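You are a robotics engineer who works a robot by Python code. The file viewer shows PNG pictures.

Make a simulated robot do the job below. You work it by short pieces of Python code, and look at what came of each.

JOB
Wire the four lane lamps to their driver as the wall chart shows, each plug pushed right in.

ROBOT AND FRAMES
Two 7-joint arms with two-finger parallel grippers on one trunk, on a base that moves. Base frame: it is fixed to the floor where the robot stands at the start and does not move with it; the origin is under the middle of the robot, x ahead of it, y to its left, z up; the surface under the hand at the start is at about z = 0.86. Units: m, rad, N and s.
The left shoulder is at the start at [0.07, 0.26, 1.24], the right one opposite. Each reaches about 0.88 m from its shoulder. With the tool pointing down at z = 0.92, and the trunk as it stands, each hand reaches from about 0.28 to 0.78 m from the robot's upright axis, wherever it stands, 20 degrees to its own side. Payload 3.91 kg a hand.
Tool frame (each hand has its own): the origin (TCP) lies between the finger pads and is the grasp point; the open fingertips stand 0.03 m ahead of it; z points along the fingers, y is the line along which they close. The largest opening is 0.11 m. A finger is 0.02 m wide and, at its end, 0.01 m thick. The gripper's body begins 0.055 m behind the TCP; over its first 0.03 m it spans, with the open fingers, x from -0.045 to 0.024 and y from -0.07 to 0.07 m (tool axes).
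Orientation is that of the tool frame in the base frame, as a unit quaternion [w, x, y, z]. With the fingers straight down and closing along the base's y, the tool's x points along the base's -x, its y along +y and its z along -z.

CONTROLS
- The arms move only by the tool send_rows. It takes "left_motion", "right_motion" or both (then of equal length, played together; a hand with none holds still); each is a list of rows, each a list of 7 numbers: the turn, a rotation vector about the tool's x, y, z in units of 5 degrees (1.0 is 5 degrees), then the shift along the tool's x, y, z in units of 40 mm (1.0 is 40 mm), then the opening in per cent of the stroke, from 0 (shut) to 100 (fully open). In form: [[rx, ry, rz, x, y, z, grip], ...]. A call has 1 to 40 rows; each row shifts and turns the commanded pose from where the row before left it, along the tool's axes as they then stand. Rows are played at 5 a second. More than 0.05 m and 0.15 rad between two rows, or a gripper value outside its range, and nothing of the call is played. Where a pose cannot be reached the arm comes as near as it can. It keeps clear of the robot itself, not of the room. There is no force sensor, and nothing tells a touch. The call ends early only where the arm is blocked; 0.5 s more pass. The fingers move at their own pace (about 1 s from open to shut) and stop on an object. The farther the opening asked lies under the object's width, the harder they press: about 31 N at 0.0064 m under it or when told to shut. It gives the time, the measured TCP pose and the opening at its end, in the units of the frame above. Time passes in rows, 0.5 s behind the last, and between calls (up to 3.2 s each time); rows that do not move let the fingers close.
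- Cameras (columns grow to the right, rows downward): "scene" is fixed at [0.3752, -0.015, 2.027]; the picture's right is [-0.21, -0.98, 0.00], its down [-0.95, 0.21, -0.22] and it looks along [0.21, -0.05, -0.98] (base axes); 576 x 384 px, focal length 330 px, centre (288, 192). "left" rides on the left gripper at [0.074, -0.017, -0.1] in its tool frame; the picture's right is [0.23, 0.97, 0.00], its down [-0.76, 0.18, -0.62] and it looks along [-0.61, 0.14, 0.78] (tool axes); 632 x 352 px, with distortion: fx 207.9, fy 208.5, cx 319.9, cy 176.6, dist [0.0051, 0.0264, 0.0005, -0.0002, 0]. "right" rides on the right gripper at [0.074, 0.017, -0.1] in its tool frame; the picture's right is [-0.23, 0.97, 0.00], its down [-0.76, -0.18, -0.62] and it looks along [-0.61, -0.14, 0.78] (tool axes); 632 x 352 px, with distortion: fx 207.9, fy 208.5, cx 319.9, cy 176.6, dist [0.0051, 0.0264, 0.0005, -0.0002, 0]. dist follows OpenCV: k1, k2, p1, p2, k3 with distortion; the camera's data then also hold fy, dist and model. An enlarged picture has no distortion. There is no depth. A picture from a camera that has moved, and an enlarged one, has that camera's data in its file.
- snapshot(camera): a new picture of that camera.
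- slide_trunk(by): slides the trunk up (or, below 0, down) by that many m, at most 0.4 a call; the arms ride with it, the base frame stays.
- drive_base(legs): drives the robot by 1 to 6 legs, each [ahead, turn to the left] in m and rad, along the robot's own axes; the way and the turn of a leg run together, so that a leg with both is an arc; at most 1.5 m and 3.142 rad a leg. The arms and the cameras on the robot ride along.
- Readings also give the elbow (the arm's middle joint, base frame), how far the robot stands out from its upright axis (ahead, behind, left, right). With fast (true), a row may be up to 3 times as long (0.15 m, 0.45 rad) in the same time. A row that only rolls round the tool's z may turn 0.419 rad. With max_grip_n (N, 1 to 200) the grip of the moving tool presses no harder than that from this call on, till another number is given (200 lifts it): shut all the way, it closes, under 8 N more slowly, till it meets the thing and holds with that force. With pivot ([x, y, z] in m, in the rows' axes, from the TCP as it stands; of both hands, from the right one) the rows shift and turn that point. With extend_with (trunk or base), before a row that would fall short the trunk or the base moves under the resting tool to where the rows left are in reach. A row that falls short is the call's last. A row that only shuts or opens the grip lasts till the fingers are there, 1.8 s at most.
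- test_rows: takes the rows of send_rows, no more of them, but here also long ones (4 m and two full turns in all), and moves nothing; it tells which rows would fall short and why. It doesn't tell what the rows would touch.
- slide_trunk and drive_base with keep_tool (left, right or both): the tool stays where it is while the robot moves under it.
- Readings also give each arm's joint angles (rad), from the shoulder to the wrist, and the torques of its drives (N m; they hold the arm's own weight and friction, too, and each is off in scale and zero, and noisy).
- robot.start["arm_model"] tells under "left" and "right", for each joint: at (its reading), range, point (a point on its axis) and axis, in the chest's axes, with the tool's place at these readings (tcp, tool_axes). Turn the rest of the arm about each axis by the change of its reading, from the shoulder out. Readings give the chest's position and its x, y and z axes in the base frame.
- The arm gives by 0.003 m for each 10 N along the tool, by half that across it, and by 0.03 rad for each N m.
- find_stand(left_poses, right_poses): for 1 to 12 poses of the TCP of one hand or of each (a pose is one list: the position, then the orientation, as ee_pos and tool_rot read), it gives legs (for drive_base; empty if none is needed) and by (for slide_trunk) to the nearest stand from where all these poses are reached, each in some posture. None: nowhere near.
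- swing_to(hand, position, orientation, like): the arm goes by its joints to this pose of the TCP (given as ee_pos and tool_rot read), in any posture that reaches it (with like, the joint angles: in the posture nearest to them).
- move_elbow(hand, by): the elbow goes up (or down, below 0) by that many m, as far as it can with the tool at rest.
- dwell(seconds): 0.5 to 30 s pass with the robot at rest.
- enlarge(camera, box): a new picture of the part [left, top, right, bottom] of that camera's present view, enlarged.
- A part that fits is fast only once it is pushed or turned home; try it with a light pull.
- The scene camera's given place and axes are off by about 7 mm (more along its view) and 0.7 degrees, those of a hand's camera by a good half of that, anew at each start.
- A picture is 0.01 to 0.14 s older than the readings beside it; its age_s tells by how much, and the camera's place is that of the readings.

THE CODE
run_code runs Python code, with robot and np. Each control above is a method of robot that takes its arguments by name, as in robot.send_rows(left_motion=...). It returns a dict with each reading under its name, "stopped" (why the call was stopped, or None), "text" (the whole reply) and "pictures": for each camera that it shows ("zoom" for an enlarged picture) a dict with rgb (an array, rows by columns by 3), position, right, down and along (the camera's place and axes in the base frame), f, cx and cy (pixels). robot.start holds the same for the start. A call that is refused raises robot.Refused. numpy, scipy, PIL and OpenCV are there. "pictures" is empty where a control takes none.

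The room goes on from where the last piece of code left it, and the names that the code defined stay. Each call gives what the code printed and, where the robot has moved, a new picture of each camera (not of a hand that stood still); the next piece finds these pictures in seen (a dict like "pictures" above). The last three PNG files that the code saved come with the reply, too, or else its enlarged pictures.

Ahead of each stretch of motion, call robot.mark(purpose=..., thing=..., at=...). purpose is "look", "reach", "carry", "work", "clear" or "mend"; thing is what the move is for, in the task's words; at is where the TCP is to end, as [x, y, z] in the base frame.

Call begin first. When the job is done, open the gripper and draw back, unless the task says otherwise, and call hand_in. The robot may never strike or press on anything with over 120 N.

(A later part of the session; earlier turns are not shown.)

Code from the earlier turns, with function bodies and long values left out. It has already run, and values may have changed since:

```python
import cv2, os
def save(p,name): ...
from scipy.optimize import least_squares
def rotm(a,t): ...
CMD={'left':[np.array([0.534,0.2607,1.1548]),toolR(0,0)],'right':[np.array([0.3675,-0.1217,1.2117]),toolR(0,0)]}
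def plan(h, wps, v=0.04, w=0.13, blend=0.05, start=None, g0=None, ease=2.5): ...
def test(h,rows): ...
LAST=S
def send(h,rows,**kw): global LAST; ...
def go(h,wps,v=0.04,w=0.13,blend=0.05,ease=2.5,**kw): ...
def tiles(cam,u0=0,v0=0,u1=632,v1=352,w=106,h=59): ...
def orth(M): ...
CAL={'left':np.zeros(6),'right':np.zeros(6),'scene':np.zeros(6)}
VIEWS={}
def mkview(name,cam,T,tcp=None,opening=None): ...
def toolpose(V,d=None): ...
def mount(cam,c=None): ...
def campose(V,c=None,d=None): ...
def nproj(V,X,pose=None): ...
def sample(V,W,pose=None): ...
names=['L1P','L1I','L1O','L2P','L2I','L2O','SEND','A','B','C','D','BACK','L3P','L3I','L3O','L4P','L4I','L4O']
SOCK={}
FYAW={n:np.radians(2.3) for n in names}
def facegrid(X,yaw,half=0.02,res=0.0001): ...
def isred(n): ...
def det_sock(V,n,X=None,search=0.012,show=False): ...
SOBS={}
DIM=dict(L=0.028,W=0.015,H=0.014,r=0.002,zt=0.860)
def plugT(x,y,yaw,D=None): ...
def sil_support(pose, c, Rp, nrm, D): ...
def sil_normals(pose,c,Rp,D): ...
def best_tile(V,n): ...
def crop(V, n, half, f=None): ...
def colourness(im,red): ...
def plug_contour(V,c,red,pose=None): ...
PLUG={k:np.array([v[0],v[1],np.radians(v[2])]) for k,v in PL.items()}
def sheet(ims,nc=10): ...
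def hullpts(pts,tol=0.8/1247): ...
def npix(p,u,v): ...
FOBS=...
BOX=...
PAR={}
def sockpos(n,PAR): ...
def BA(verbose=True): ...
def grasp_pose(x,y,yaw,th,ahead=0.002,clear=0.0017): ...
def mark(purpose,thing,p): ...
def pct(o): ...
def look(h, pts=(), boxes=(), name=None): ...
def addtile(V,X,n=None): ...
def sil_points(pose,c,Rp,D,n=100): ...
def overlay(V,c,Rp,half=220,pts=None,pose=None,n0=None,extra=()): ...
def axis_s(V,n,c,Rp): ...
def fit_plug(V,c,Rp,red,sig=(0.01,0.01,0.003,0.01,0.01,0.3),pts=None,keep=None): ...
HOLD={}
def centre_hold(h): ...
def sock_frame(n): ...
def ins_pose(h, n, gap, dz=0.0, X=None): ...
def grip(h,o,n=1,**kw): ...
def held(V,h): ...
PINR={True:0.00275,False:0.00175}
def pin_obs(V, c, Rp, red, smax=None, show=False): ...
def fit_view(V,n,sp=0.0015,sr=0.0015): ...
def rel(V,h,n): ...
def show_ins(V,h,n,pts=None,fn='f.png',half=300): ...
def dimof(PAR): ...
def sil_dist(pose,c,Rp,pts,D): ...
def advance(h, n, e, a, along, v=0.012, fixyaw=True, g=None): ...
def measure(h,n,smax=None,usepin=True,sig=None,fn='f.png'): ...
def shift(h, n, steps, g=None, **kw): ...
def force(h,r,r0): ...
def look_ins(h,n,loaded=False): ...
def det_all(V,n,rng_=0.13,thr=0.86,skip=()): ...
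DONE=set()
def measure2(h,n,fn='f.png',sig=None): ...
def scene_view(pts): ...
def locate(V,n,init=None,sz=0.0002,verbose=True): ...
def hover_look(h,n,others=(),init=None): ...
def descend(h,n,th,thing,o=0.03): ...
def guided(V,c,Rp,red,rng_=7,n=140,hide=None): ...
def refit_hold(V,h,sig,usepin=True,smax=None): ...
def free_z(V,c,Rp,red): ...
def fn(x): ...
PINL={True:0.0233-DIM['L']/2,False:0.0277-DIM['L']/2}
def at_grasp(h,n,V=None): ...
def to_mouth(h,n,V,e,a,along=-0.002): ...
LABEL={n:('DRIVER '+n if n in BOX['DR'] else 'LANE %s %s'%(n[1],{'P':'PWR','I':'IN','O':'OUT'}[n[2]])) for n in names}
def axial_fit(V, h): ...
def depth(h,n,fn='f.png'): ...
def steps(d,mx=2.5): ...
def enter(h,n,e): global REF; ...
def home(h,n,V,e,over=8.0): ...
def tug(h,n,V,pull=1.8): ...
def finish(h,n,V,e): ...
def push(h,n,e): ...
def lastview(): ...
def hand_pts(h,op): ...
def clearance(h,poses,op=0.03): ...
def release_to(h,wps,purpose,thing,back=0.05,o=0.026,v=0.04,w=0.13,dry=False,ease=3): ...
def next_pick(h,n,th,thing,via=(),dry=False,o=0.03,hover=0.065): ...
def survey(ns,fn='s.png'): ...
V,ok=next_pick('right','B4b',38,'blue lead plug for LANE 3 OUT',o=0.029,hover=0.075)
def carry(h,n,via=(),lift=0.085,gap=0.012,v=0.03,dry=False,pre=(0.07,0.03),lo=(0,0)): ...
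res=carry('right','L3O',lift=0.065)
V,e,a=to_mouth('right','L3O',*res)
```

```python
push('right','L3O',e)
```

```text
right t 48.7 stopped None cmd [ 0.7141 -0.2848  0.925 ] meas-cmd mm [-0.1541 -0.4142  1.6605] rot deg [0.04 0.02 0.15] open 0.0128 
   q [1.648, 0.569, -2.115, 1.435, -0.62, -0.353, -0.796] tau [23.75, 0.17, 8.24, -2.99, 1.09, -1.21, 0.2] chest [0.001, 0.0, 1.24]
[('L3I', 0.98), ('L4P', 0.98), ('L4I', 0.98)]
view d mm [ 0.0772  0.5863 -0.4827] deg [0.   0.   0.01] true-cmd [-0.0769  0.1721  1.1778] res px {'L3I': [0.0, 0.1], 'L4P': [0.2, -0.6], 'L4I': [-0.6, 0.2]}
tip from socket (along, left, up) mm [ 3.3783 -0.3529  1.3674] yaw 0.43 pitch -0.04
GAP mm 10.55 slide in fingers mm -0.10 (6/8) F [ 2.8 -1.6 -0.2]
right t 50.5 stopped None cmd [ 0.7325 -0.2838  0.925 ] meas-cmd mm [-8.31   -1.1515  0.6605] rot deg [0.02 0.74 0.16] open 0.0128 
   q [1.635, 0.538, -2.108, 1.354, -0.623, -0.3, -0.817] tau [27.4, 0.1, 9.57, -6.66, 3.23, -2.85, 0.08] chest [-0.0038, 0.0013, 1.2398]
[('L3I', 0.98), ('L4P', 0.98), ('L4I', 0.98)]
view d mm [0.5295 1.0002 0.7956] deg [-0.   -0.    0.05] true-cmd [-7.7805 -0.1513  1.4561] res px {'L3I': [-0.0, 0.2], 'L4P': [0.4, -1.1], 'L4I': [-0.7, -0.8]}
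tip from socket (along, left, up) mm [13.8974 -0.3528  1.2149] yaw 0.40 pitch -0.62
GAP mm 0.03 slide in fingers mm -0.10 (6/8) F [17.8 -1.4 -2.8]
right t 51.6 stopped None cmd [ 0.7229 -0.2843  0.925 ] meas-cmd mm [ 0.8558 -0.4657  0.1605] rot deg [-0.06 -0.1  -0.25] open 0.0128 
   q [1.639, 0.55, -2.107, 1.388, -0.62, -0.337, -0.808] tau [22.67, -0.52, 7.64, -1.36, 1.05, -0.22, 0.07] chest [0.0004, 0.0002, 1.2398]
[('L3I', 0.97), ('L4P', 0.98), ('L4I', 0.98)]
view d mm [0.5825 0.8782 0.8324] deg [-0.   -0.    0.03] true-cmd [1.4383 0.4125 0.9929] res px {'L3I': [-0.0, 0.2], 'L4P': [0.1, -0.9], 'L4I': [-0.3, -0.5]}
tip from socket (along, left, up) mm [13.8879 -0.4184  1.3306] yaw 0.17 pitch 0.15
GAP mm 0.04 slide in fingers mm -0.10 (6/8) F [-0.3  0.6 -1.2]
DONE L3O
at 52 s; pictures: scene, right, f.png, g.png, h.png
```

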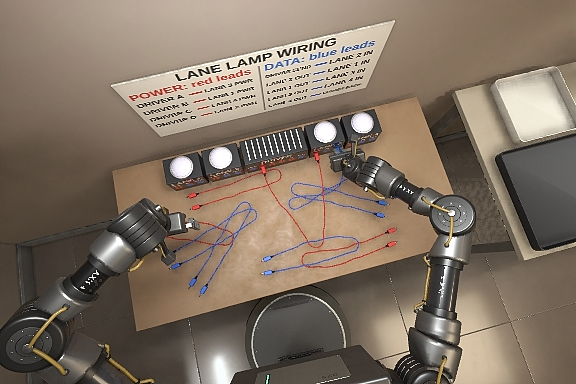

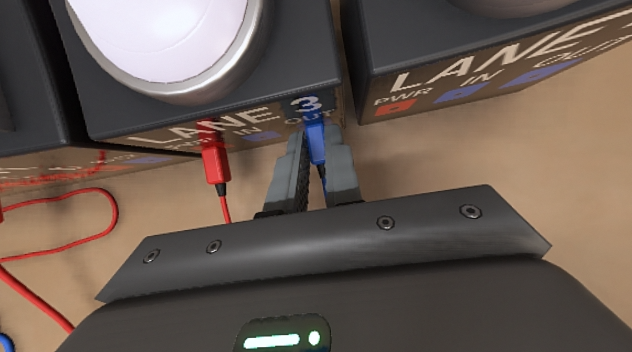

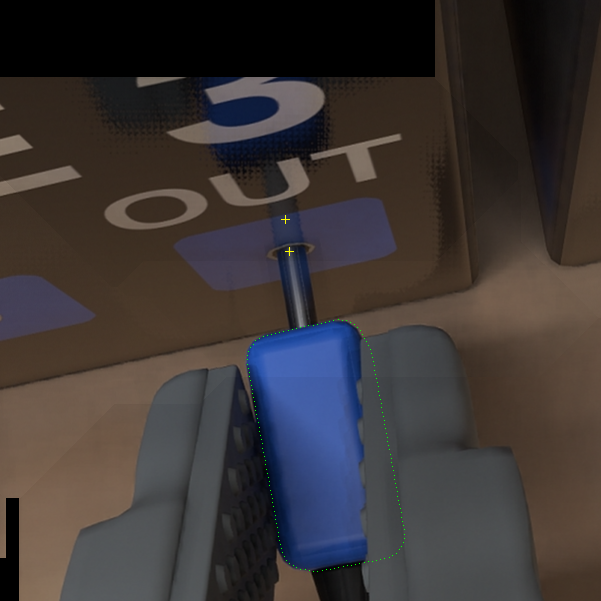

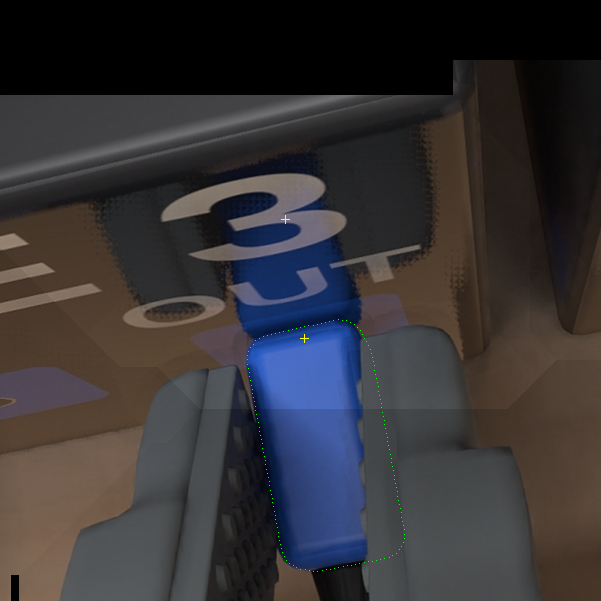

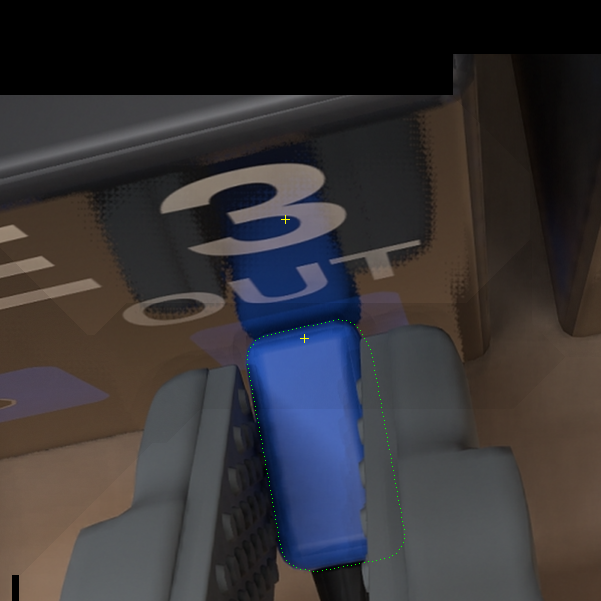

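```python
OFF={}
for b,o in zip(['L1','L2','DR','L3','L4'],[0.32,0.185,0,-0.185,-0.32]):
    ns=BOX[b]
    for i,n in enumerate(ns): OFF[n]=o+((len(ns)-1)/2-i)*(0.036 if b=='DR' else 0.04)
ROW=np.array([0.742,-0.0582,0.052,0.9002])
def rowpos(n,x): return np.array([x[0]-np.sin(x[2])*OFF[n],x[1]+np.cos(x[2])*OFF[n],x[3]])
def refit_row(vs,cams=()):
    global ROW
    def un(x):
        cal={c:CAL[c] for c in CAL}
        for i,c in enumerate(cams): cal[c]=CAL[c]+x[4+6*len(vs)+6*i:4+6*len(vs)+6*i+6]
        return cal
    def fn(x):
        r=[];cal=un(x)
        for i,vn in enumerate(vs):
            V=VIEWS[vn]; d=x[4+6*i:10+6*i]; pose=campose(V,cal[V['cam']],d)
            for m,uv in V['so'].items():
                e=(nproj(None,rowpos(m,x),pose)-uv)*1247/0.5; r.append(np.sign(e)*np.sqrt(8*(np.sqrt(1+e*e/4)-1)))
            r.append(d/np.array([0.0008]*3+[0.0008]*3))
        for i,c in enumerate(cams):
            for cam,op,sx,sy,uv in FOBS:
                if cam==c: r.append((nproj(None,np.array([sx*PAR['fing'][0],sy*(op/2+PAR['fing'][1]),PAR['fing'][2]]),mount(c,cal[c]))-uv)*1247/2.0)
            r.append((cal[c]-CAL[c])/np.array([0.0007]*3+[0.002]*3))
        r.append((x[:4]-ROW)/np.array([0.001,0.001,0.002,0.001]))
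        return np.concatenate(r)
    s=least_squares(fn,np.r_[ROW,np.concatenate([VIEWS[v]['d'] for v in vs]),np.zeros(6*len(cams))],x_scale=0.001)
    ROW=s.x[:4]; cal=un(s.x); print('row',ROW,'rms',np.sqrt(np.mean(s.fun**2)),{c:cal[c]-CAL[c] for c in cams})
    for c in cams: CAL[c]=cal[c]
    for i,vn in enumerate(vs): VIEWS[vn]['d']=s.x[4+6*i:10+6*i]
    for n in names: SOCK[n]=rowpos(n,ROW); FYAW[n]=ROW[2]
for vn in ['L0','R0','R1']: VIEWS[vn]['so']={n:uv for (v,n),uv in SOBS.items() if v==vn}
vs=[k for k,v in VIEWS.items() if v.get('so') and v['cam']!='scene']; print(vs)
refit_row(vs)
for vn in vs[-5:]:
    V=VIEWS[vn]; print(vn,{m:((nproj(V,SOCK[m])-uv)*1247).round(1).tolist() for m,uv in V['so'].items()}); rel(V,'right','L3O')
```

```text
['L0', 'R0', 'R1', 'R3', 'R4', 'R5', 'R7', 'R8', 'R9', 'R10', 'R13', 'R14', 'R15', 'R16', 'R17', 'R19', 'R20', 'R21', 'R22', 'R23']
row [ 0.7417 -0.0581  0.0518  0.8998] rms 0.569830323346468 {}
R19 {'L3O': [-0.4, -0.3], 'L3I': [0.2, 0.0], 'L4P': [0.2, 0.0], 'L4I': [0.0, 0.2]}
tip from socket (along, left, up) mm [-12.7016   0.3751   1.8725] yaw 0.07 pitch 0.13
R20 {'L3O': [-0.3, -0.4], 'L3I': [0.2, -0.1], 'L4P': [0.1, -0.1], 'L4I': [0.1, 0.5]}
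tip from socket (along, left, up) mm [-2.5087  0.4751 -0.6071] yaw 0.08 pitch 0.06
R21 {'L3I': [0.0, -0.1], 'L4P': [-0.0, -0.1], 'L4I': [-0.0, 0.3]}
tip from socket (along, left, up) mm [ 3.297  -0.2763  1.3273] yaw 0.33 pitch -0.05
R22 {'L3I': [-0.1, 0.2], 'L4P': [0.2, -0.2], 'L4I': [-0.1, -0.0]}
tip from socket (along, left, up) mm [13.8501 -0.2973  1.1724] yaw 0.33 pitch -0.62
R23 {'L3I': [0.0, 0.1], 'L4P': [-0.1, -0.1], 'L4I': [0.1, 0.1]}
tip from socket (along, left, up) mm [13.8193 -0.3612  1.3121] yaw 0.08 pitch 0.15
at 52 s; pictures: none, as the robot has not moved
```

```python
def mirror_view(V,h,n,H=None,dzs=(-0.002,0,0.002),scale=1):
    H=H or HOLD[h]; pt,Rt=toolpose(V); c=pt+Rt@H['c']; Rp=Rt@H['R']; Xs,Rs=sock_frame(n); pc,Rc=campose(V); nx=Rs[:,0]
    n0=nproj(V,Xs)+[-0.008,-0.035]; half=150; im,ok,f=crop(V,n0,half); im=np.clip((im-15)*2.0,0,255).astype(np.uint8); im=cv2.resize(im,None,fx=2,fy=2,interpolation=cv2.INTER_CUBIC)
    for dz,col in zip(dzs,[(255,255,0),(0,255,0),(0,255,255)]):
        for X,w in [(c+Rp[:,0]*(DIM['L']/2+PINL[H['red']]),0.004),(c+Rp[:,0]*(DIM['L']/2-0.0005)+Rp[:,2]*0.004,0.009)]:
            X=pc+(X-pc)*(X[2]+dz-pc[2])/(X[2]-pc[2]); M=X-2*((X-Xs)@nx)*nx
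            for sg in(-1,1):
                a,b=[(((nproj(V,M+Rs[:,1]*sg*t)-n0)*f+half)*2+0.5).round().astype(int) for t in(w*0.7,w*1.3)]; cv2.line(im,tuple(map(int,a)),tuple(map(int,b)),col,1)
    return im
HA=dict(red=True); Hb=dict(HOLD['right'])
at_grasp('right','R2a',VIEWS['R12']); HA=dict(HOLD['right']); HOLD['right']=Hb
save(np.hstack([mirror_view(VIEWS['R14'],'right','A',HA),mirror_view(VIEWS['R20'],'right','L3O',Hb)]),'m.png')
```

```text
R2a at [0.5314 0.0085] yaw 78.2 moved mm [ 0.0041 -0.0213] dz -0.03 med px 0.16 119
size-based dz 0.32 mm, med 0.10 n 113
in tool mm [-1.7752 -1.0984 30.0123] yaw off -0.3
at 52 s; pictures: g.png, m.png
```

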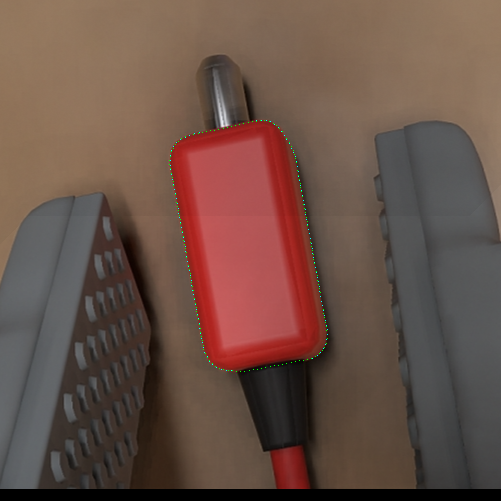

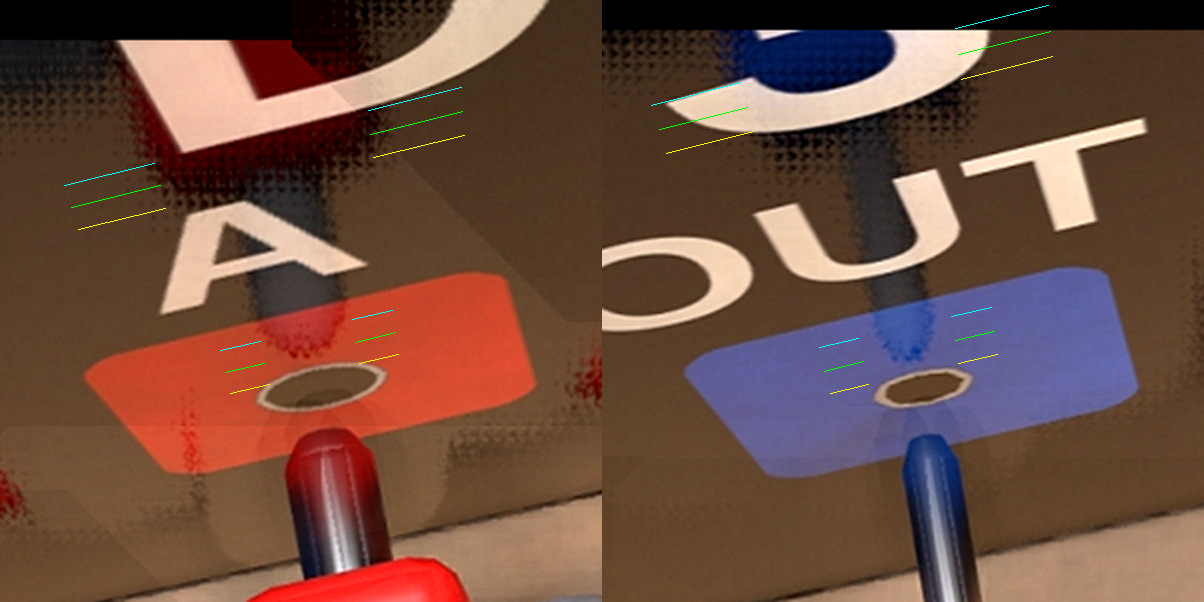

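```python
ZB={True:0.0,False:0.001}
def at_grasp(h,n,V=None):
    c,Rp=plugT(*PLUG[n]); red=n[0]=='R'
    if V is None:
        V=look(h,[c+0.016*Rp[:,0],c-0.008*Rp[:,0]]); V['pt']=0.6*V['cmd'][0]+0.4*np.array(LAST[h+'_ee_pos'])+[0,0,-0.0001]
    pt,Rt=toolpose(V); c1,R1,pts=locate(V,n,sz=0.0002)
    cf,Rf,pts,inf=free_z(V,c1,R1,red); dz=cf[2]-c[2]; print('size-based dz %.2f mm, med %.2f n %d'%(dz*1e3,inf['med'],len(pts))); dz-=ZB[red]
    pc,_=campose(V); k=0.55 if abs(dz)<0.002 else 1.0; c1=pc+(cf-pc)*(c[2]+k*dz-pc[2])/(cf[2]-pc[2]); R1=rotm([0,0,1],np.arctan2(Rf[1,0],Rf[0,0]))
    HOLD[h]=dict(c=Rt.T@(c1-pt),R=Rt.T@R1,red=red); H=HOLD[h]
    print('in tool mm',H['c']*1e3,'yaw off %.1f'%np.degrees(np.arcsin(H['R'][1,0])))
    save(overlay(V,cf,Rf,250,pts,extra=[cf+Rf[:,0]*(DIM['L']/2+PINL[red])]),'g.png'); ok=abs(H['c'][1])<0.005 and abs(H['R'][1,0])<0.2 and abs(H['c'][0])<0.006 and abs(dz)<0.002 and inf['med']<0.8
    centre_hold(h); return V,ok
def to_hover(h,n,th,thing,via=(),hover=0.06,o=0.03,dry=False,init=None):
    pg,Rg=grasp_pose(*PLUG[n],th)
    if release_to(h,[(p,R,pct(o)) for p,R in via]+[(pg+[0,0,hover],Rg,pct(o))],'reach',thing,dry=dry): return hover_look(h,n)
V=to_hover('right','B4a',38,'blue lead plug for LANE 4 IN',hover=0.07)
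```

```text
17 every row is in reach clear mm: fingers-box 24 body-box 51 body-table 117 body-plugs 72
right t 52.4 stopped None cmd [ 0.7229 -0.2843  0.925 ] meas-cmd mm [ 0.8558 -0.4657 -0.6395] rot deg [-0.06 -0.1  -0.25] open 0.0257 
   q [1.637, 0.552, -2.107, 1.391, -0.618, -0.339, -0.806] tau [24.13, -0.62, 7.91, -1.7, 1.06, -0.48, 0.08] chest [-0.0001, 0.0003, 1.2399]
right t 56.1 stopped None cmd [ 0.6477 -0.3819  0.9625] meas-cmd mm [ 0.6165 -0.0905  0.2444] rot deg [-0.15 -0.13 -0.2 ] open 0.0297 
   q [1.698, 0.187, -2.334, 0.948, -1.468, 0.021, 0.691] tau [25.47, -0.39, 3.65, -3.47, -0.91, -0.56, 0.14] chest [0.0001, -0.0004, 1.2406]
B4a at [ 0.6476 -0.3981] yaw -87.2 moved mm [-0.8916  0.2435] dz -0.44 med px 1.09 144
at 56 s; pictures: scene, right, f.png
```

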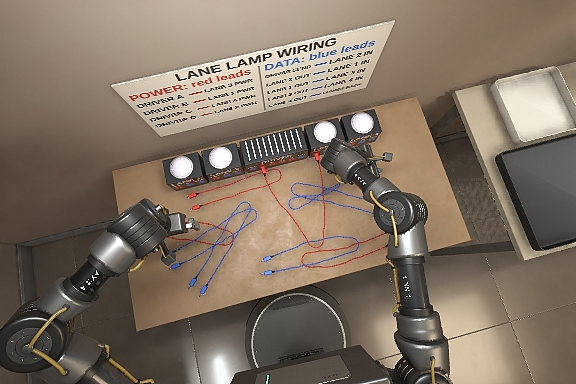

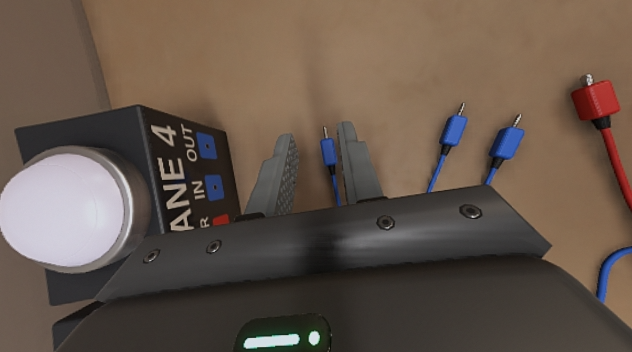

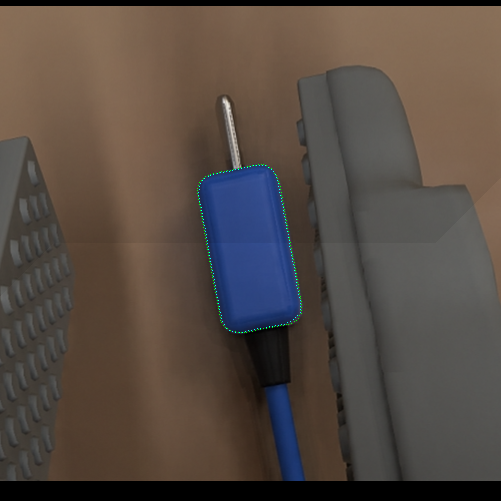

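```python
def side_sockets(V,maxd=0.22):
    pc,Rc=campose(V); ms=[]
    for m in names:
        n=nproj(V,SOCK[m]); d=(SOCK[m]-pc)@Rc[:,2]
        if m not in DONE and d>0.03 and abs(n[0])<1.35 and -0.78<n[1]<0.25 and np.linalg.norm(SOCK[m]-pc)<maxd: ms.append(m); addtile(V,SOCK[m])
    so={}
    for m in ms:
        uv,sc,im=det_sock(V,m,search=0.006)
        if sc>0.93: so[m]=uv
    if len(so)>=2:
        V['so']=so; fit_view(V,list(so)[0],0.0008,0.0007)
def at_grasp(h,n,V=None):
    c,Rp=plugT(*PLUG[n]); red=n[0]=='R'
    if V is None:
        V=look(h,[c+0.016*Rp[:,0],c-0.008*Rp[:,0]]); V['pt']=0.6*V['cmd'][0]+0.4*np.array(LAST[h+'_ee_pos'])+[0,0,-0.0001]; side_sockets(V)
    pt,Rt=toolpose(V); c1,R1,pts=locate(V,n,sz=0.0002)
    cf,Rf,pts,inf=free_z(V,c1,R1,red); dz=cf[2]-c[2]; print('size-based dz %.2f mm, med %.2f n %d'%(dz*1e3,inf['med'],len(pts))); dz-=ZB[red]
    pc,_=campose(V); k=(0.3 if V.get('so') else 0.55) if abs(dz)<0.0022 else 1.0; c1=pc+(cf-pc)*(c[2]+k*dz-pc[2])/(cf[2]-pc[2]); R1=rotm([0,0,1],np.arctan2(Rf[1,0],Rf[0,0]))
    HOLD[h]=dict(c=Rt.T@(c1-pt),R=Rt.T@R1,red=red); H=HOLD[h]
    print('in tool mm',H['c']*1e3,'yaw off %.1f'%np.degrees(np.arcsin(H['R'][1,0])))
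    save(overlay(V,cf,Rf,250,pts,extra=[cf+Rf[:,0]*(DIM['L']/2+PINL[red])]),'g.png'); ok=abs(H['c'][1])<0.005 and abs(H['R'][1,0])<0.2 and abs(H['c'][0])<0.006 and abs(dz)<0.0022 and inf['med']<0.8
    centre_hold(h); return V,ok
def descend(h,n,th,thing,o=0.03):
    pg,Rg=grasp_pose(*PLUG[n],th); rows,poses=plan(h,[(pg,Rg,pct(o))],v=0.02,ease=3); t=test(h,rows); print(t,clearance(h,poses))
    if 'every row' not in t: return None,False
    mark('reach',thing,pg); send(h,rows); return at_grasp(h,n)
def to_mouth(h,n,V,e,a,along=-0.002):
    Xs,Rs=sock_frame(n); dev=Rs.T@(toolpose(V)[0]-V['cmd'][0])-np.array([0,0,-0.0003])
    e2=e-0.6*dev; e2[0]=e[0]-dev[0]+0.0005
    mark('work',('red' if HOLD[h]['red'] else 'blue')+' lead plug into '+LABEL[n],ins_pose(h,n,-PINL[HOLD[h]['red']])[0])
    advance(h,n,e2,a*0.5,along,v=0.004); r=measure(h,n); addtile(r[0],SOCK[n]+[0,0,0.012]); save(mirror_view(r[0],h,n),'m.png'); return r
def aimed(res): return res is not None and abs(res[1][1])<0.004 and abs(res[1][2])<0.004 and -0.016<res[1][0]<-0.008 and abs(res[2][1])<0.06
V,ok=descend('right','B4a',38,'blue lead plug for LANE 4 IN')
if ok:
    res=carry('right','L4I',lift=0.065)
    if aimed(res): V,e,a=to_mouth('right','L4I',*res)
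```

```text
every row is in reach clear mm: fingers-box 79 body-box 49 body-table 47 body-plugs 17
right t 57.9 stopped None cmd [ 0.6468 -0.3817  0.8925] meas-cmd mm [ 0.1037 -1.6341  0.7444] rot deg [-0.05 -0.13  0.07] open 0.0297 
   q [1.555, 0.15, -2.358, 0.82, -1.384, -0.009, 0.682] tau [26.39, 1.1, 3.06, -2.81, -0.82, -0.64, 0.09] chest [0.0003, -0.0006, 1.2405]
view d mm [0.3456 0.1667 0.3118] deg [-0.01 -0.    0.01] true-cmd [ 0.3871 -0.4869  0.5096] res px {'L4I': [0.1, -0.0], 'L4O': [-0.3, 0.1]}
B4a at [ 0.6478 -0.3984] yaw -87.4 moved mm [ 0.186  -0.3288] dz -0.93 med px 0.91 106
size-based dz -0.66 mm, med 0.17 n 115
in tool mm [-3.1137  0.2458 30.0616] yaw off -0.2
23 every row is in reach clear mm: fingers-box 29 body-box 49 body-table 51 body-plugs 18
right t 58.6 stopped None cmd [ 0.6468 -0.3817  0.8925] meas-cmd mm [-0.4963 -0.8341  0.7444] rot deg [-0.23 -0.06 -0.21] open 0.0128 
   q [1.557, 0.148, -2.358, 0.819, -1.386, -0.007, 0.682] tau [24.92, -0.13, 2.34, -3.07, -0.71, -0.45, 0.13] chest [0.0001, -0.0004, 1.2406]
right t 63.7 stopped None cmd [ 0.7025 -0.3806  0.9258] meas-cmd mm [ 1.111  -1.095  -0.8686] rot deg [-0.15  0.2  -0.11] open 0.0128 
   q [1.627, 0.763, -2.094, 1.421, -0.552, -0.274, -0.995] tau [22.95, 0.36, 8.04, -0.94, 1.23, -0.58, 0.13] chest [-0.0009, -0.0001, 1.2415]
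[('L4I', 0.98), ('L4O', 0.98), ('L4P', 0.98)]
view d mm [-0.056   0.1042 -0.7038] deg [-0.01  0.   -0.  ] true-cmd [ 0.4995 -0.4434 -1.1381] res px {'L4I': [-0.3, 0.2], 'L4O': [0.2, -0.1], 'L4P': [0.4, -0.2]}
hold change mm [-0.1887 -0.5504 -0.0082] deg [ 0.05 -0.    0.17] med px 0.64 63 pin off 0.10 r 1.65 res -0.4 | free dz -0.35
tip from socket (along, left, up) mm [-11.8014  -1.0089  -0.8939] yaw 0.14 pitch -0.19
4 rows
right t 65.0 stopped None cmd [ 0.7122 -0.3793  0.9262] meas-cmd mm [-0.2134 -0.8806 -1.1596] rot deg [-0.18  0.2   0.07] open 0.0128 
   q [1.621, 0.738, -2.089, 1.375, -0.553, -0.251, -1.0] tau [22.14, -0.88, 8.12, -1.73, 1.19, -0.46, 0.17] chest [-0.001, -0.0003, 1.2415]
[('L4I', 0.95), ('L4O', 0.98), ('L4P', 0.98)]
view d mm [ 0.5137  0.2657 -0.2315] deg [-0.   -0.   -0.01] true-cmd [ 0.4069 -0.1746 -0.8113] res px {'L4I': [-0.1, -0.0], 'L4O': [0.1, 0.1], 'L4P': [0.2, -0.0]}
hold change mm [ 0.0008 -0.0003 -0.005 ] deg [ 0.03 -0.01  0.02] med px 0.70 63 pin off 0.10 r 1.65 res -0.3 | free dz -0.21
tip from socket (along, left, up) mm [-2.1358  0.0468 -0.234 ] yaw 0.14 pitch -0.26
at 65 s; pictures: scene, right, g.png, f.png, m.png
```

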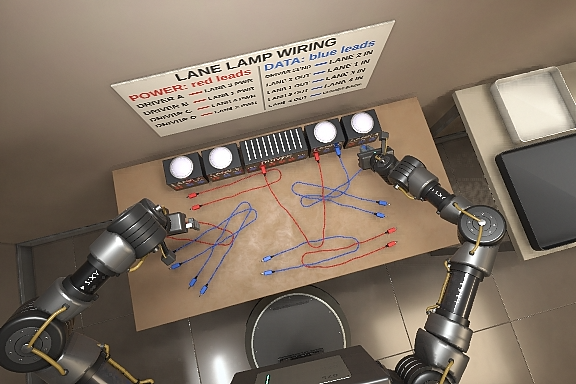

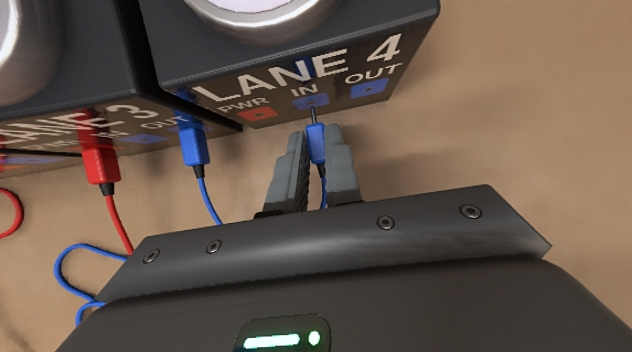

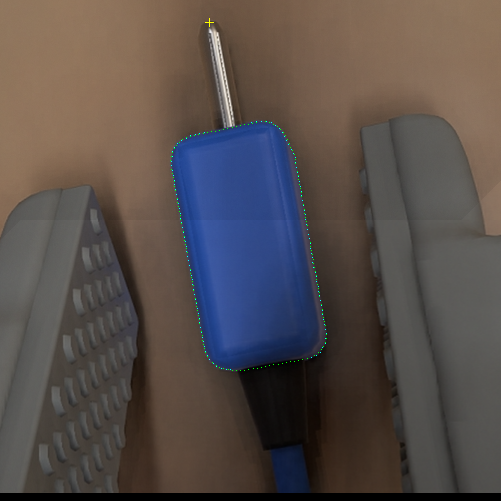

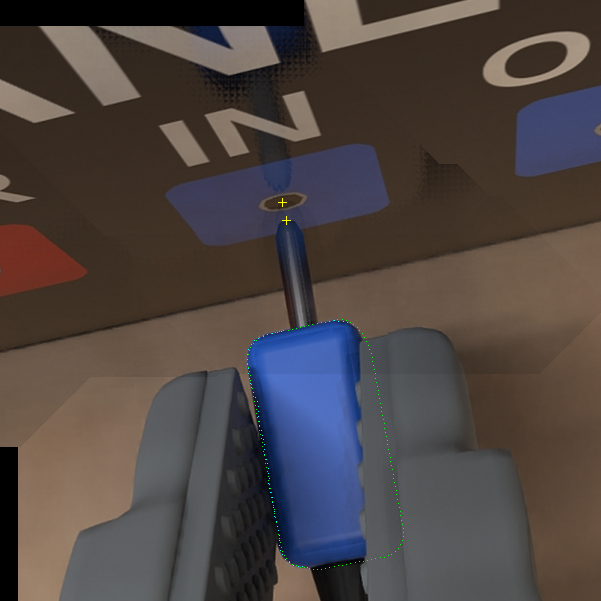

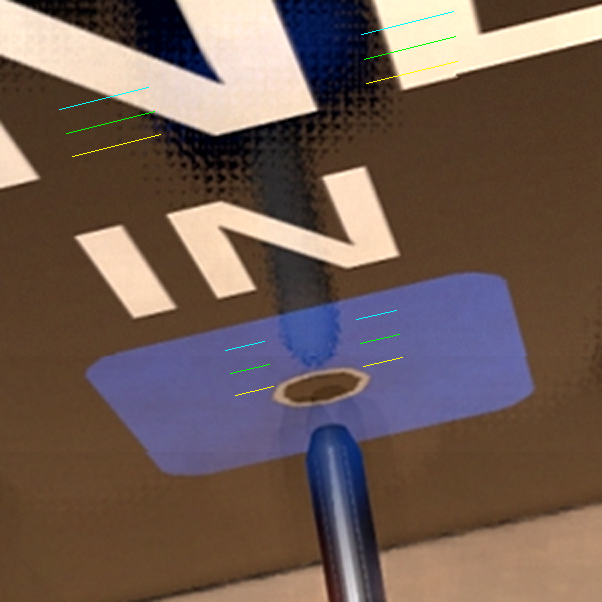

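```python
e2=e.copy(); e2[2]-=0.0009
push('right','L4I',e2)
```

```text
right t 66.6 stopped None cmd [ 0.7179 -0.3791  0.9273] meas-cmd mm [-1.244  -0.8307  0.3064] rot deg [-0.11  0.31 -0.14] open 0.0128 
   q [1.62, 0.731, -2.086, 1.354, -0.555, -0.237, -1.005] tau [23.79, 0.04, 7.8, -1.76, 1.19, -0.83, 0.02] chest [-0.0011, 0.0001, 1.2415]
[('L4O', 0.98), ('L4P', 0.98)]
view d mm [-0.0569  0.2752 -0.5334] deg [-0.    0.    0.01] true-cmd [-1.3008 -0.5554 -0.227 ] res px {'L4O': [-0.0, -0.1], 'L4P': [0.0, 0.1]}
tip from socket (along, left, up) mm [ 1.8625 -0.2279  1.4622] yaw 0.20 pitch -0.29
GAP mm 12.06 slide in fingers mm -0.00 (7/8) F [-1.3 -1.2  2.6]
right t 68.5 stopped None cmd [ 0.7367 -0.3781  0.9273] meas-cmd mm [-7.5547 -2.0002 -0.1936] rot deg [-0.14  1.25  0.22] open 0.0128 
   q [1.611, 0.688, -2.08, 1.262, -0.571, -0.173, -1.021] tau [29.96, -0.69, 11.21, -6.28, 4.2, -3.03, 0.12] chest [-0.0028, 0.0001, 1.2422]
[('L4O', 0.97), ('L4P', 0.98)]
view d mm [-0.2137  0.8194  0.6114] deg [-0.   -0.    0.02] true-cmd [-7.7684 -1.1808  0.4178] res px {'L4O': [-0.0, -0.1], 'L4P': [-0.0, 0.2]}
tip from socket (along, left, up) mm [13.6829 -0.3054  1.4024] yaw 0.47 pitch -1.22
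GAP mm 0.24 slide in fingers mm -0.00 (7/8) F [15.8 -3.2  3.1]
right t 69.5 stopped None cmd [ 0.727  -0.3786  0.9273] meas-cmd mm [ 1.7515 -1.4025 -0.6936] rot deg [-0.01  0.53  0.26] open 0.0128 
   q [1.613, 0.705, -2.077, 1.295, -0.56, -0.202, -1.019] tau [24.38, 1.2, 8.54, -3.26, 1.64, -1.27, 0.16] chest [0.0008, -0.0002, 1.242]
[('L4O', 0.97), ('L4P', 0.98)]
view d mm [-0.2782  0.7783  0.6139] deg [ 0.   -0.   -0.01] true-cmd [ 1.4733 -0.6242 -0.0797] res px {'L4O': [0.0, 0.1], 'L4P': [-0.1, -0.0]}
tip from socket (along, left, up) mm [13.671  -0.3134  1.4814] yaw 0.40 pitch -0.46
GAP mm 0.26 slide in fingers mm -0.00 (7/8) F [ 2.1 -2.4  2.4]
DONE L4I
at 69 s; pictures: scene, right, f.png, g.png, h.png
```

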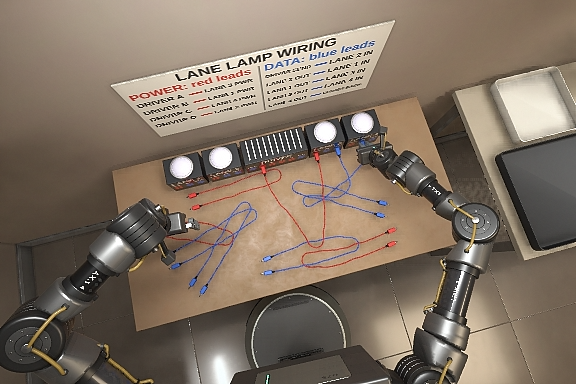

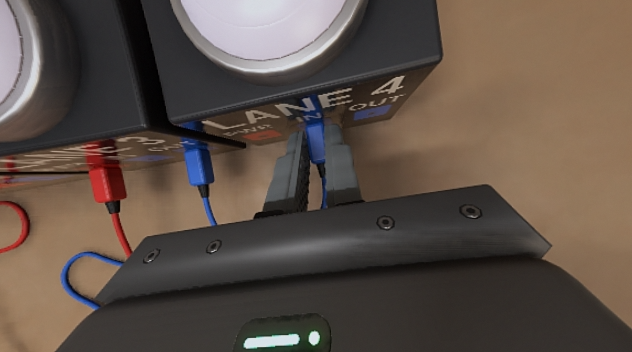

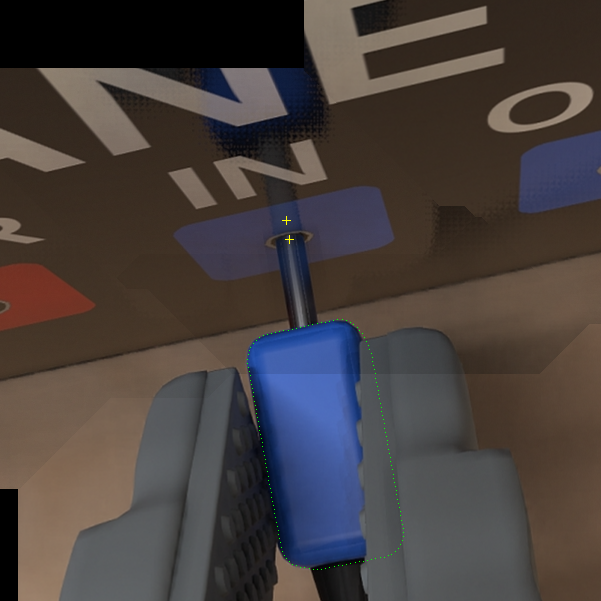

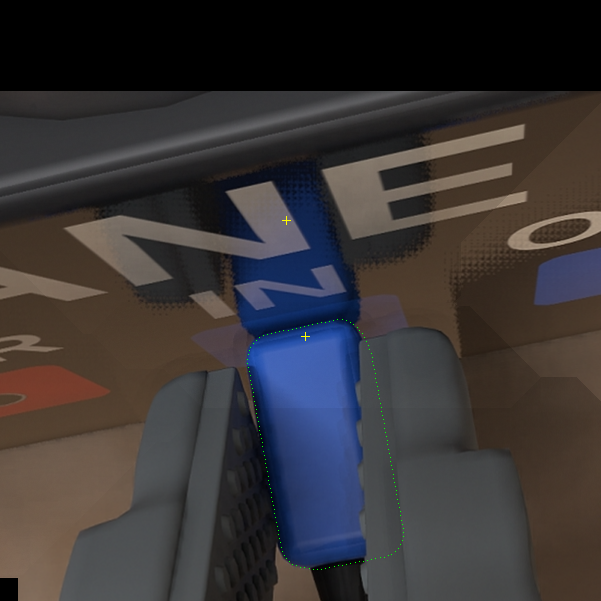

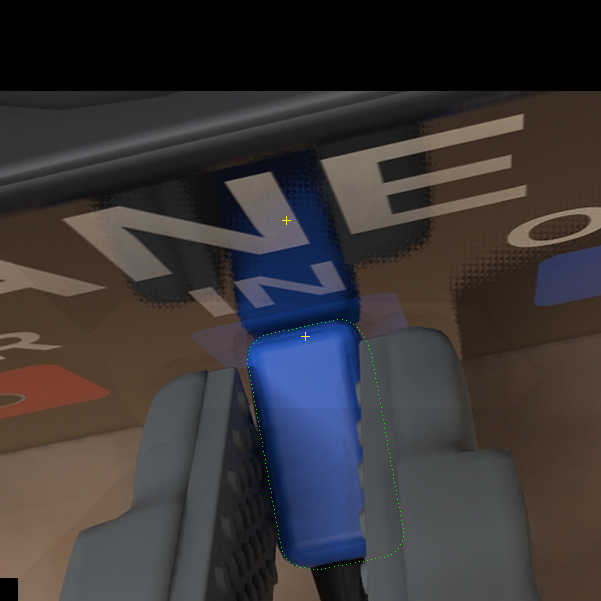

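```python
ZOFF={('right',False):-0.0014,('right',True):0.0,('left',False):-0.0014,('left',True):0.0}
ZB={True:0.0,False:0.0}
def at_grasp(h,n,V=None):
    c,Rp=plugT(*PLUG[n]); red=n[0]=='R'
    if V is None:
        V=look(h,[c+0.016*Rp[:,0],c-0.008*Rp[:,0]]); V['pt']=0.6*V['cmd'][0]+0.4*np.array(LAST[h+'_ee_pos'])+[0,0,-0.0001]; side_sockets(V)
    pt,Rt=toolpose(V); c1,R1,pts=locate(V,n,sz=0.0002)
    cf,Rf,pts,inf=free_z(V,c1,R1,red); dz=cf[2]-c[2]; print('size-based dz %.2f mm, med %.2f n %d'%(dz*1e3,inf['med'],len(pts)))
    pc,_=campose(V); k=0.7 if abs(dz)<0.0022 else 1.0; c1=pc+(cf-pc)*(c[2]+k*dz-pc[2])/(cf[2]-pc[2]); R1=rotm([0,0,1],np.arctan2(Rf[1,0],Rf[0,0]))
    HOLD[h]=dict(c=Rt.T@(c1-pt),R=Rt.T@R1,red=red,zoff=ZOFF[(h,red)]); H=HOLD[h]
    print('in tool mm',H['c']*1e3,'yaw off %.1f'%np.degrees(np.arcsin(H['R'][1,0])))
    save(overlay(V,cf,Rf,250,pts,extra=[cf+Rf[:,0]*(DIM['L']/2+PINL[red])]),'g.png'); ok=abs(H['c'][1])<0.005 and abs(H['R'][1,0])<0.2 and abs(H['c'][0])<0.006 and abs(dz)<0.0022 and inf['med']<0.8
    centre_hold(h); return V,ok
def rel(V,h,n):
    c,Rp=held(V,h); Xs,Rs=sock_frame(n); tip=c+Rp[:,0]*(DIM['L']/2+PINL[HOLD[h]['red']]); pc,_=campose(V)
    tip=pc+(tip-pc)*(tip[2]+HOLD[h].get('zoff',0)-pc[2])/(tip[2]-pc[2]) if False else tip+np.array([0,0,HOLD[h].get('zoff',0)])
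    e=Rs.T@(tip-Xs); a=Rs.T@Rp[:,0]; e[1]+=(-0.2 if h=='right' else 0.2)*HOLD[h].get('zoff',0)
    print('tip from socket (along, left, up) mm',e*1e3,'yaw %.2f pitch %.2f'%(np.degrees(a[1]),np.degrees(a[2]))); return e,a
def ins_pose(h,n,gap,dz=0.0,X=None):
    H=HOLD[h]; Xs,Rs=sock_frame(n); Xs=Xs if X is None else X; R=Rs@H['R'].T
    c=Xs-Rs[:,0]*(gap+PINL[H['red']]+DIM['L']/2)+[0,0,dz-H.get('zoff',0)]; return c-R@H['c'],R
survey(['B5a','B5b','R3a','R3b'])
for th in(38,34): next_pick('right','B5b',th,'',dry=True)
```

```text
B5a at [ 0.4864 -0.3829] yaw -118.1 moved mm [ 0.0191 -0.6332] dz -0.01 med px 0.58 128
B5b at [ 0.5273 -0.403 ] yaw -115.9 moved mm [-0.9673 -1.798 ] dz -0.01 med px 0.46 120
R3a at [ 0.3791 -0.394 ] yaw -78.2 moved mm [-0.0727  0.2009] dz 0.00 med px 0.13 116
R3b at [ 0.4248 -0.4069] yaw -79.3 moved mm [-0.1046  0.1463] dz 0.00 med px 0.21 118
22 every row is in reach clear mm: fingers-box 27 body-box 81 body-table 47 body-plugs 90
22 every row is in reach clear mm: fingers-box 27 body-box 81 body-table 53 body-plugs 91
at 69 s; pictures: scene, s.png
```

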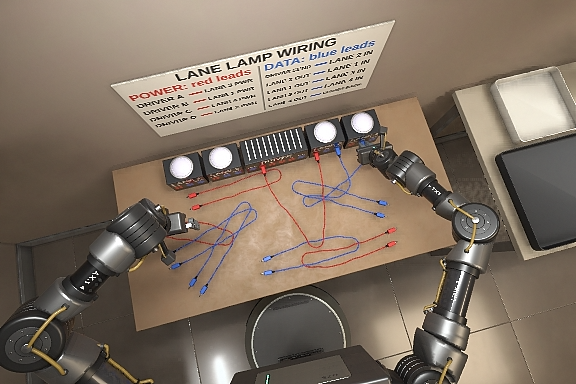

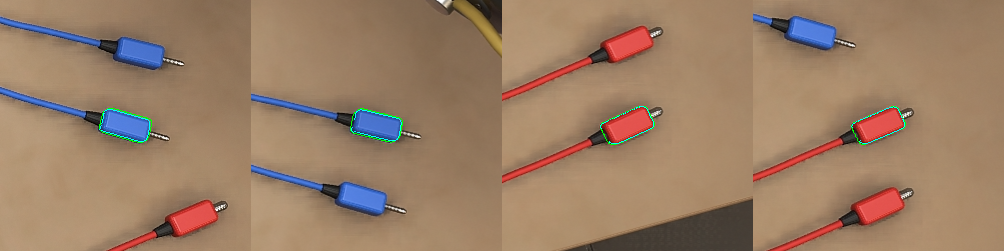

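```python
def cycle(h,n,sock,th,via=(),cvia=(),lift=0.07,o=0.03,hover=0.07):
    V,ok=next_pick(h,n,th,('red' if n[0]=='R' else 'blue')+' lead plug for '+LABEL[sock],via=via,o=o,hover=hover)
    if not ok: print('GRASP CHECK FAILED'); return None
    return deliver(h,sock,cvia,lift)
def deliver(h,sock,cvia=(),lift=0.07,**kw):
    res=carry(h,sock,via=cvia,lift=lift,**kw)
    if not aimed(res): print('NOT AIMED'); return None
    return to_mouth(h,sock,*res)
res=cycle('right','B5b','L4O',37)
```

```text
23 every row is in reach clear mm: fingers-box 26 body-box 80 body-table 48 body-plugs 90
right t 70.0 stopped None cmd [ 0.727  -0.3786  0.9273] meas-cmd mm [ 1.9515 -3.7025  0.9064] rot deg [-0.06 -0.05 -0.25] open 0.0256 
   q [1.611, 0.707, -2.075, 1.302, -0.557, -0.216, -1.014] tau [22.83, -0.76, 7.74, -1.08, 1.32, -0.6, 0.2] chest [0.0005, 0.0015, 1.2427]
right t 75.1 stopped None cmd [ 0.5343 -0.3885  0.8926] meas-cmd mm [-1.62   -1.5692  0.7641] rot deg [ 0.02 -0.11  0.07] open 0.0287 
   q [1.689, 0.244, -2.513, 1.286, -1.372, 0.281, 1.382] tau [23.62, -0.9, 3.54, -2.72, -1.17, -0.14, 0.13] chest [0.0007, 0.0014, 1.2423]
B5b at [ 0.5279 -0.4025] yaw -115.8 moved mm [0.6081 0.5047] dz -0.79 med px 0.54 102
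size-based dz -1.32 mm, med 0.14 n 115
in tool mm [-3.9485 -0.7451 29.3746] yaw off 0.0
27 every row is in reach clear mm: fingers-box 28 body-box 72 body-table 53 body-plugs 76
right t 75.9 stopped None cmd [ 0.5343 -0.3885  0.8926] meas-cmd mm [-1.12   -1.2692  0.7641] rot deg [ 0.13 -0.01  0.19] open 0.0127 
   q [1.688, 0.243, -2.515, 1.283, -1.372, 0.283, 1.381] tau [23.24, -0.25, 3.19, -2.85, -1.27, -0.24, 0.08] chest [0.0007, 0.0018, 1.2423]
right t 81.8 stopped None cmd [ 0.7062 -0.4205  0.9275] meas-cmd mm [-0.7068 -2.034   1.0302] rot deg [ 0.07 -0.01 -0.28] open 0.0128 
   q [1.634, 0.808, -2.093, 1.351, -0.553, -0.18, -1.065] tau [21.56, -0.25, 8.42, -1.12, 1.25, -0.44, 0.07] chest [-0.0002, 0.0002, 1.2412]
[('L4O', 0.98), ('L4P', 0.98)]
view d mm [-0.802  -0.4817  0.6793] deg [ 0.01 -0.   -0.01] true-cmd [-1.1554 -1.4987  1.1944] res px {'L4O': [0.0, 0.0], 'L4P': [-0.1, -0.0]}
hold change mm [ 0.2374 -0.5501  0.0194] deg [ 0.03 -0.01  0.03] med px 0.80 60 pin off 0.10 r 1.65 res -0.2 | free dz 0.79
tip from socket (along, left, up) mm [-12.9941  -1.7588   1.6176] yaw -0.14 pitch 0.01
4 rows
right t 82.9 stopped None cmd [ 0.7154 -0.4191  0.9267] meas-cmd mm [ 0.1873 -0.3585  0.7512] rot deg [ 0.11  0.13 -0.46] open 0.0128 
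   q [1.623, 0.778, -2.087, 1.302, -0.552, -0.157, -1.068] tau [22.34, -0.82, 8.05, -0.93, 1.17, -0.44, 0.07] chest [-0.0003, 0.0001, 1.2412]
[('L4O', 0.94), ('L4P', 0.98)]
view d mm [-0.2795  0.2311  0.5073] deg [ 0.01 -0.   -0.01] true-cmd [-0.1858  0.0518  0.8829] res px {'L4O': [0.0, 0.0], 'L4P': [-0.1, -0.1]}
hold change mm [0.0469 0.0208 0.0199] deg [ 0.06 -0.01  0.11] med px 0.90 60 pin off 0.20 r 1.60 res -0.7 | free dz 1.03
tip from socket (along, left, up) mm [-2.6223  0.6366  0.6322] yaw -0.02 pitch 0.05
at 83 s; pictures: scene, right, g.png, f.png, m.png
```

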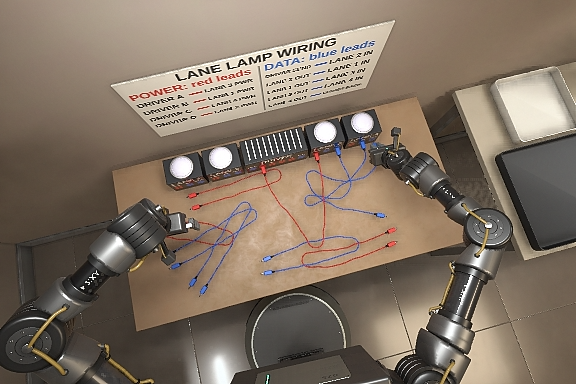

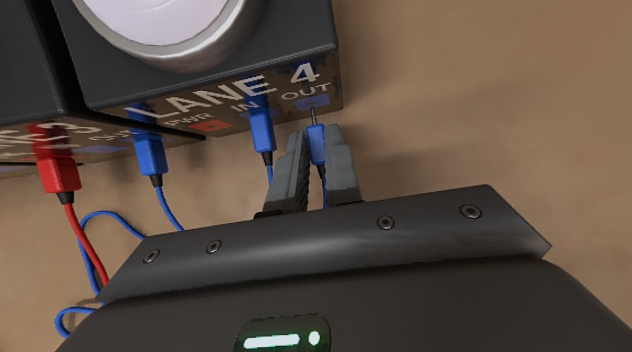

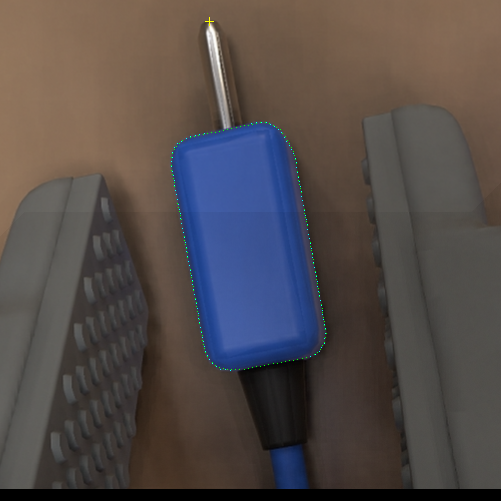

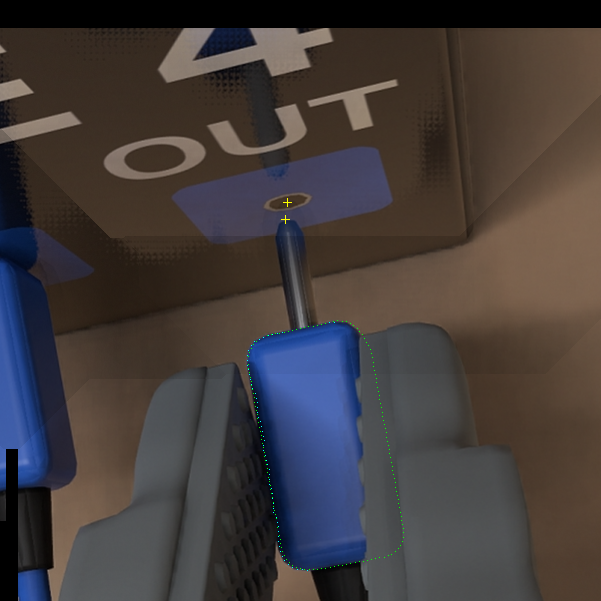

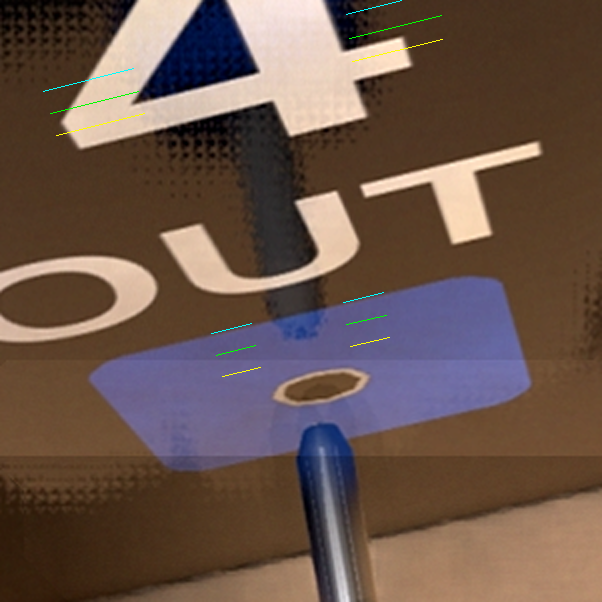

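```python
V,e,a=res; e2=e.copy(); e2[2]+=0.0004
push('right','L4O',e2)
```

```text
right t 84.2 stopped None cmd [ 0.7217 -0.4195  0.9257] meas-cmd mm [-0.4596 -0.4448  1.3834] rot deg [ 0.15 -0.01 -0.21] open 0.0128 
   q [1.613, 0.763, -2.084, 1.26, -0.545, -0.134, -1.079] tau [22.08, -0.08, 7.87, -2.63, 1.16, -0.87, 0.09] chest [-0.0006, 0.0016, 1.2409]
[('L4P', 0.98)]
view d mm [ 0.4448 -0.0533  0.0743] deg [ 0. -0. -0.] true-cmd [-0.0148 -0.498   1.4577] res px {'L4P': [-0.0, -0.0]}
tip from socket (along, left, up) mm [ 3.7759 -0.3572  0.2266] yaw 0.19 pitch 0.12
GAP mm 10.15 slide in fingers mm -0.20 (6/8) F [ 2.9 -2.  -1.7]
right t 86.1 stopped None cmd [ 0.7397 -0.4185  0.9257] meas-cmd mm [-7.6449 -0.3819  1.5834] rot deg [0.17 0.35 0.05] open 0.0129 
   q [1.6, 0.723, -2.08, 1.182, -0.552, -0.087, -1.091] tau [25.81, -1.84, 9.39, -4.89, 3.31, -1.9, 0.1] chest [-0.0035, 0.0013, 1.2416]
[('L4P', 0.97)]
view d mm [-0.1415 -0.3851 -0.2827] deg [-0.  0.  0.] true-cmd [-7.7864 -0.767   1.3007] res px {'L4P': [0.0, 0.0]}
tip from socket (along, left, up) mm [13.921  -0.1767 -0.2409] yaw 0.29 pitch -0.30
GAP mm 0.01 slide in fingers mm -0.20 (6/8) F [14.3 -2.5 -2.7]
right t 87.3 stopped None cmd [ 0.7301 -0.419   0.9257] meas-cmd mm [1.5579 0.2157 1.0834] rot deg [ 0.01 -0.34 -0.14] open 0.0129 
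   q [1.62, 0.737, -2.114, 1.22, -0.525, -0.108, -1.072] tau [21.52, 0.18, 5.73, -1.61, 0.3, -0.27, 0.16] chest [-0.0001, 0.0012, 1.2406]
[('L4P', 0.97)]
view d mm [-0.0646 -0.3266 -0.2308] deg [-0.  0. -0.] true-cmd [ 1.4933 -0.1109  0.8525] res px {'L4P': [0.0, 0.0]}
tip from socket (along, left, up) mm [13.8836 -0.1306 -0.2321] yaw 0.18 pitch 0.31
GAP mm 0.04 slide in fingers mm -0.20 (6/8) F [-2.  -1.7 -1.6]
DONE L4O
at 87 s; pictures: scene, right, f.png, g.png, h.png
```

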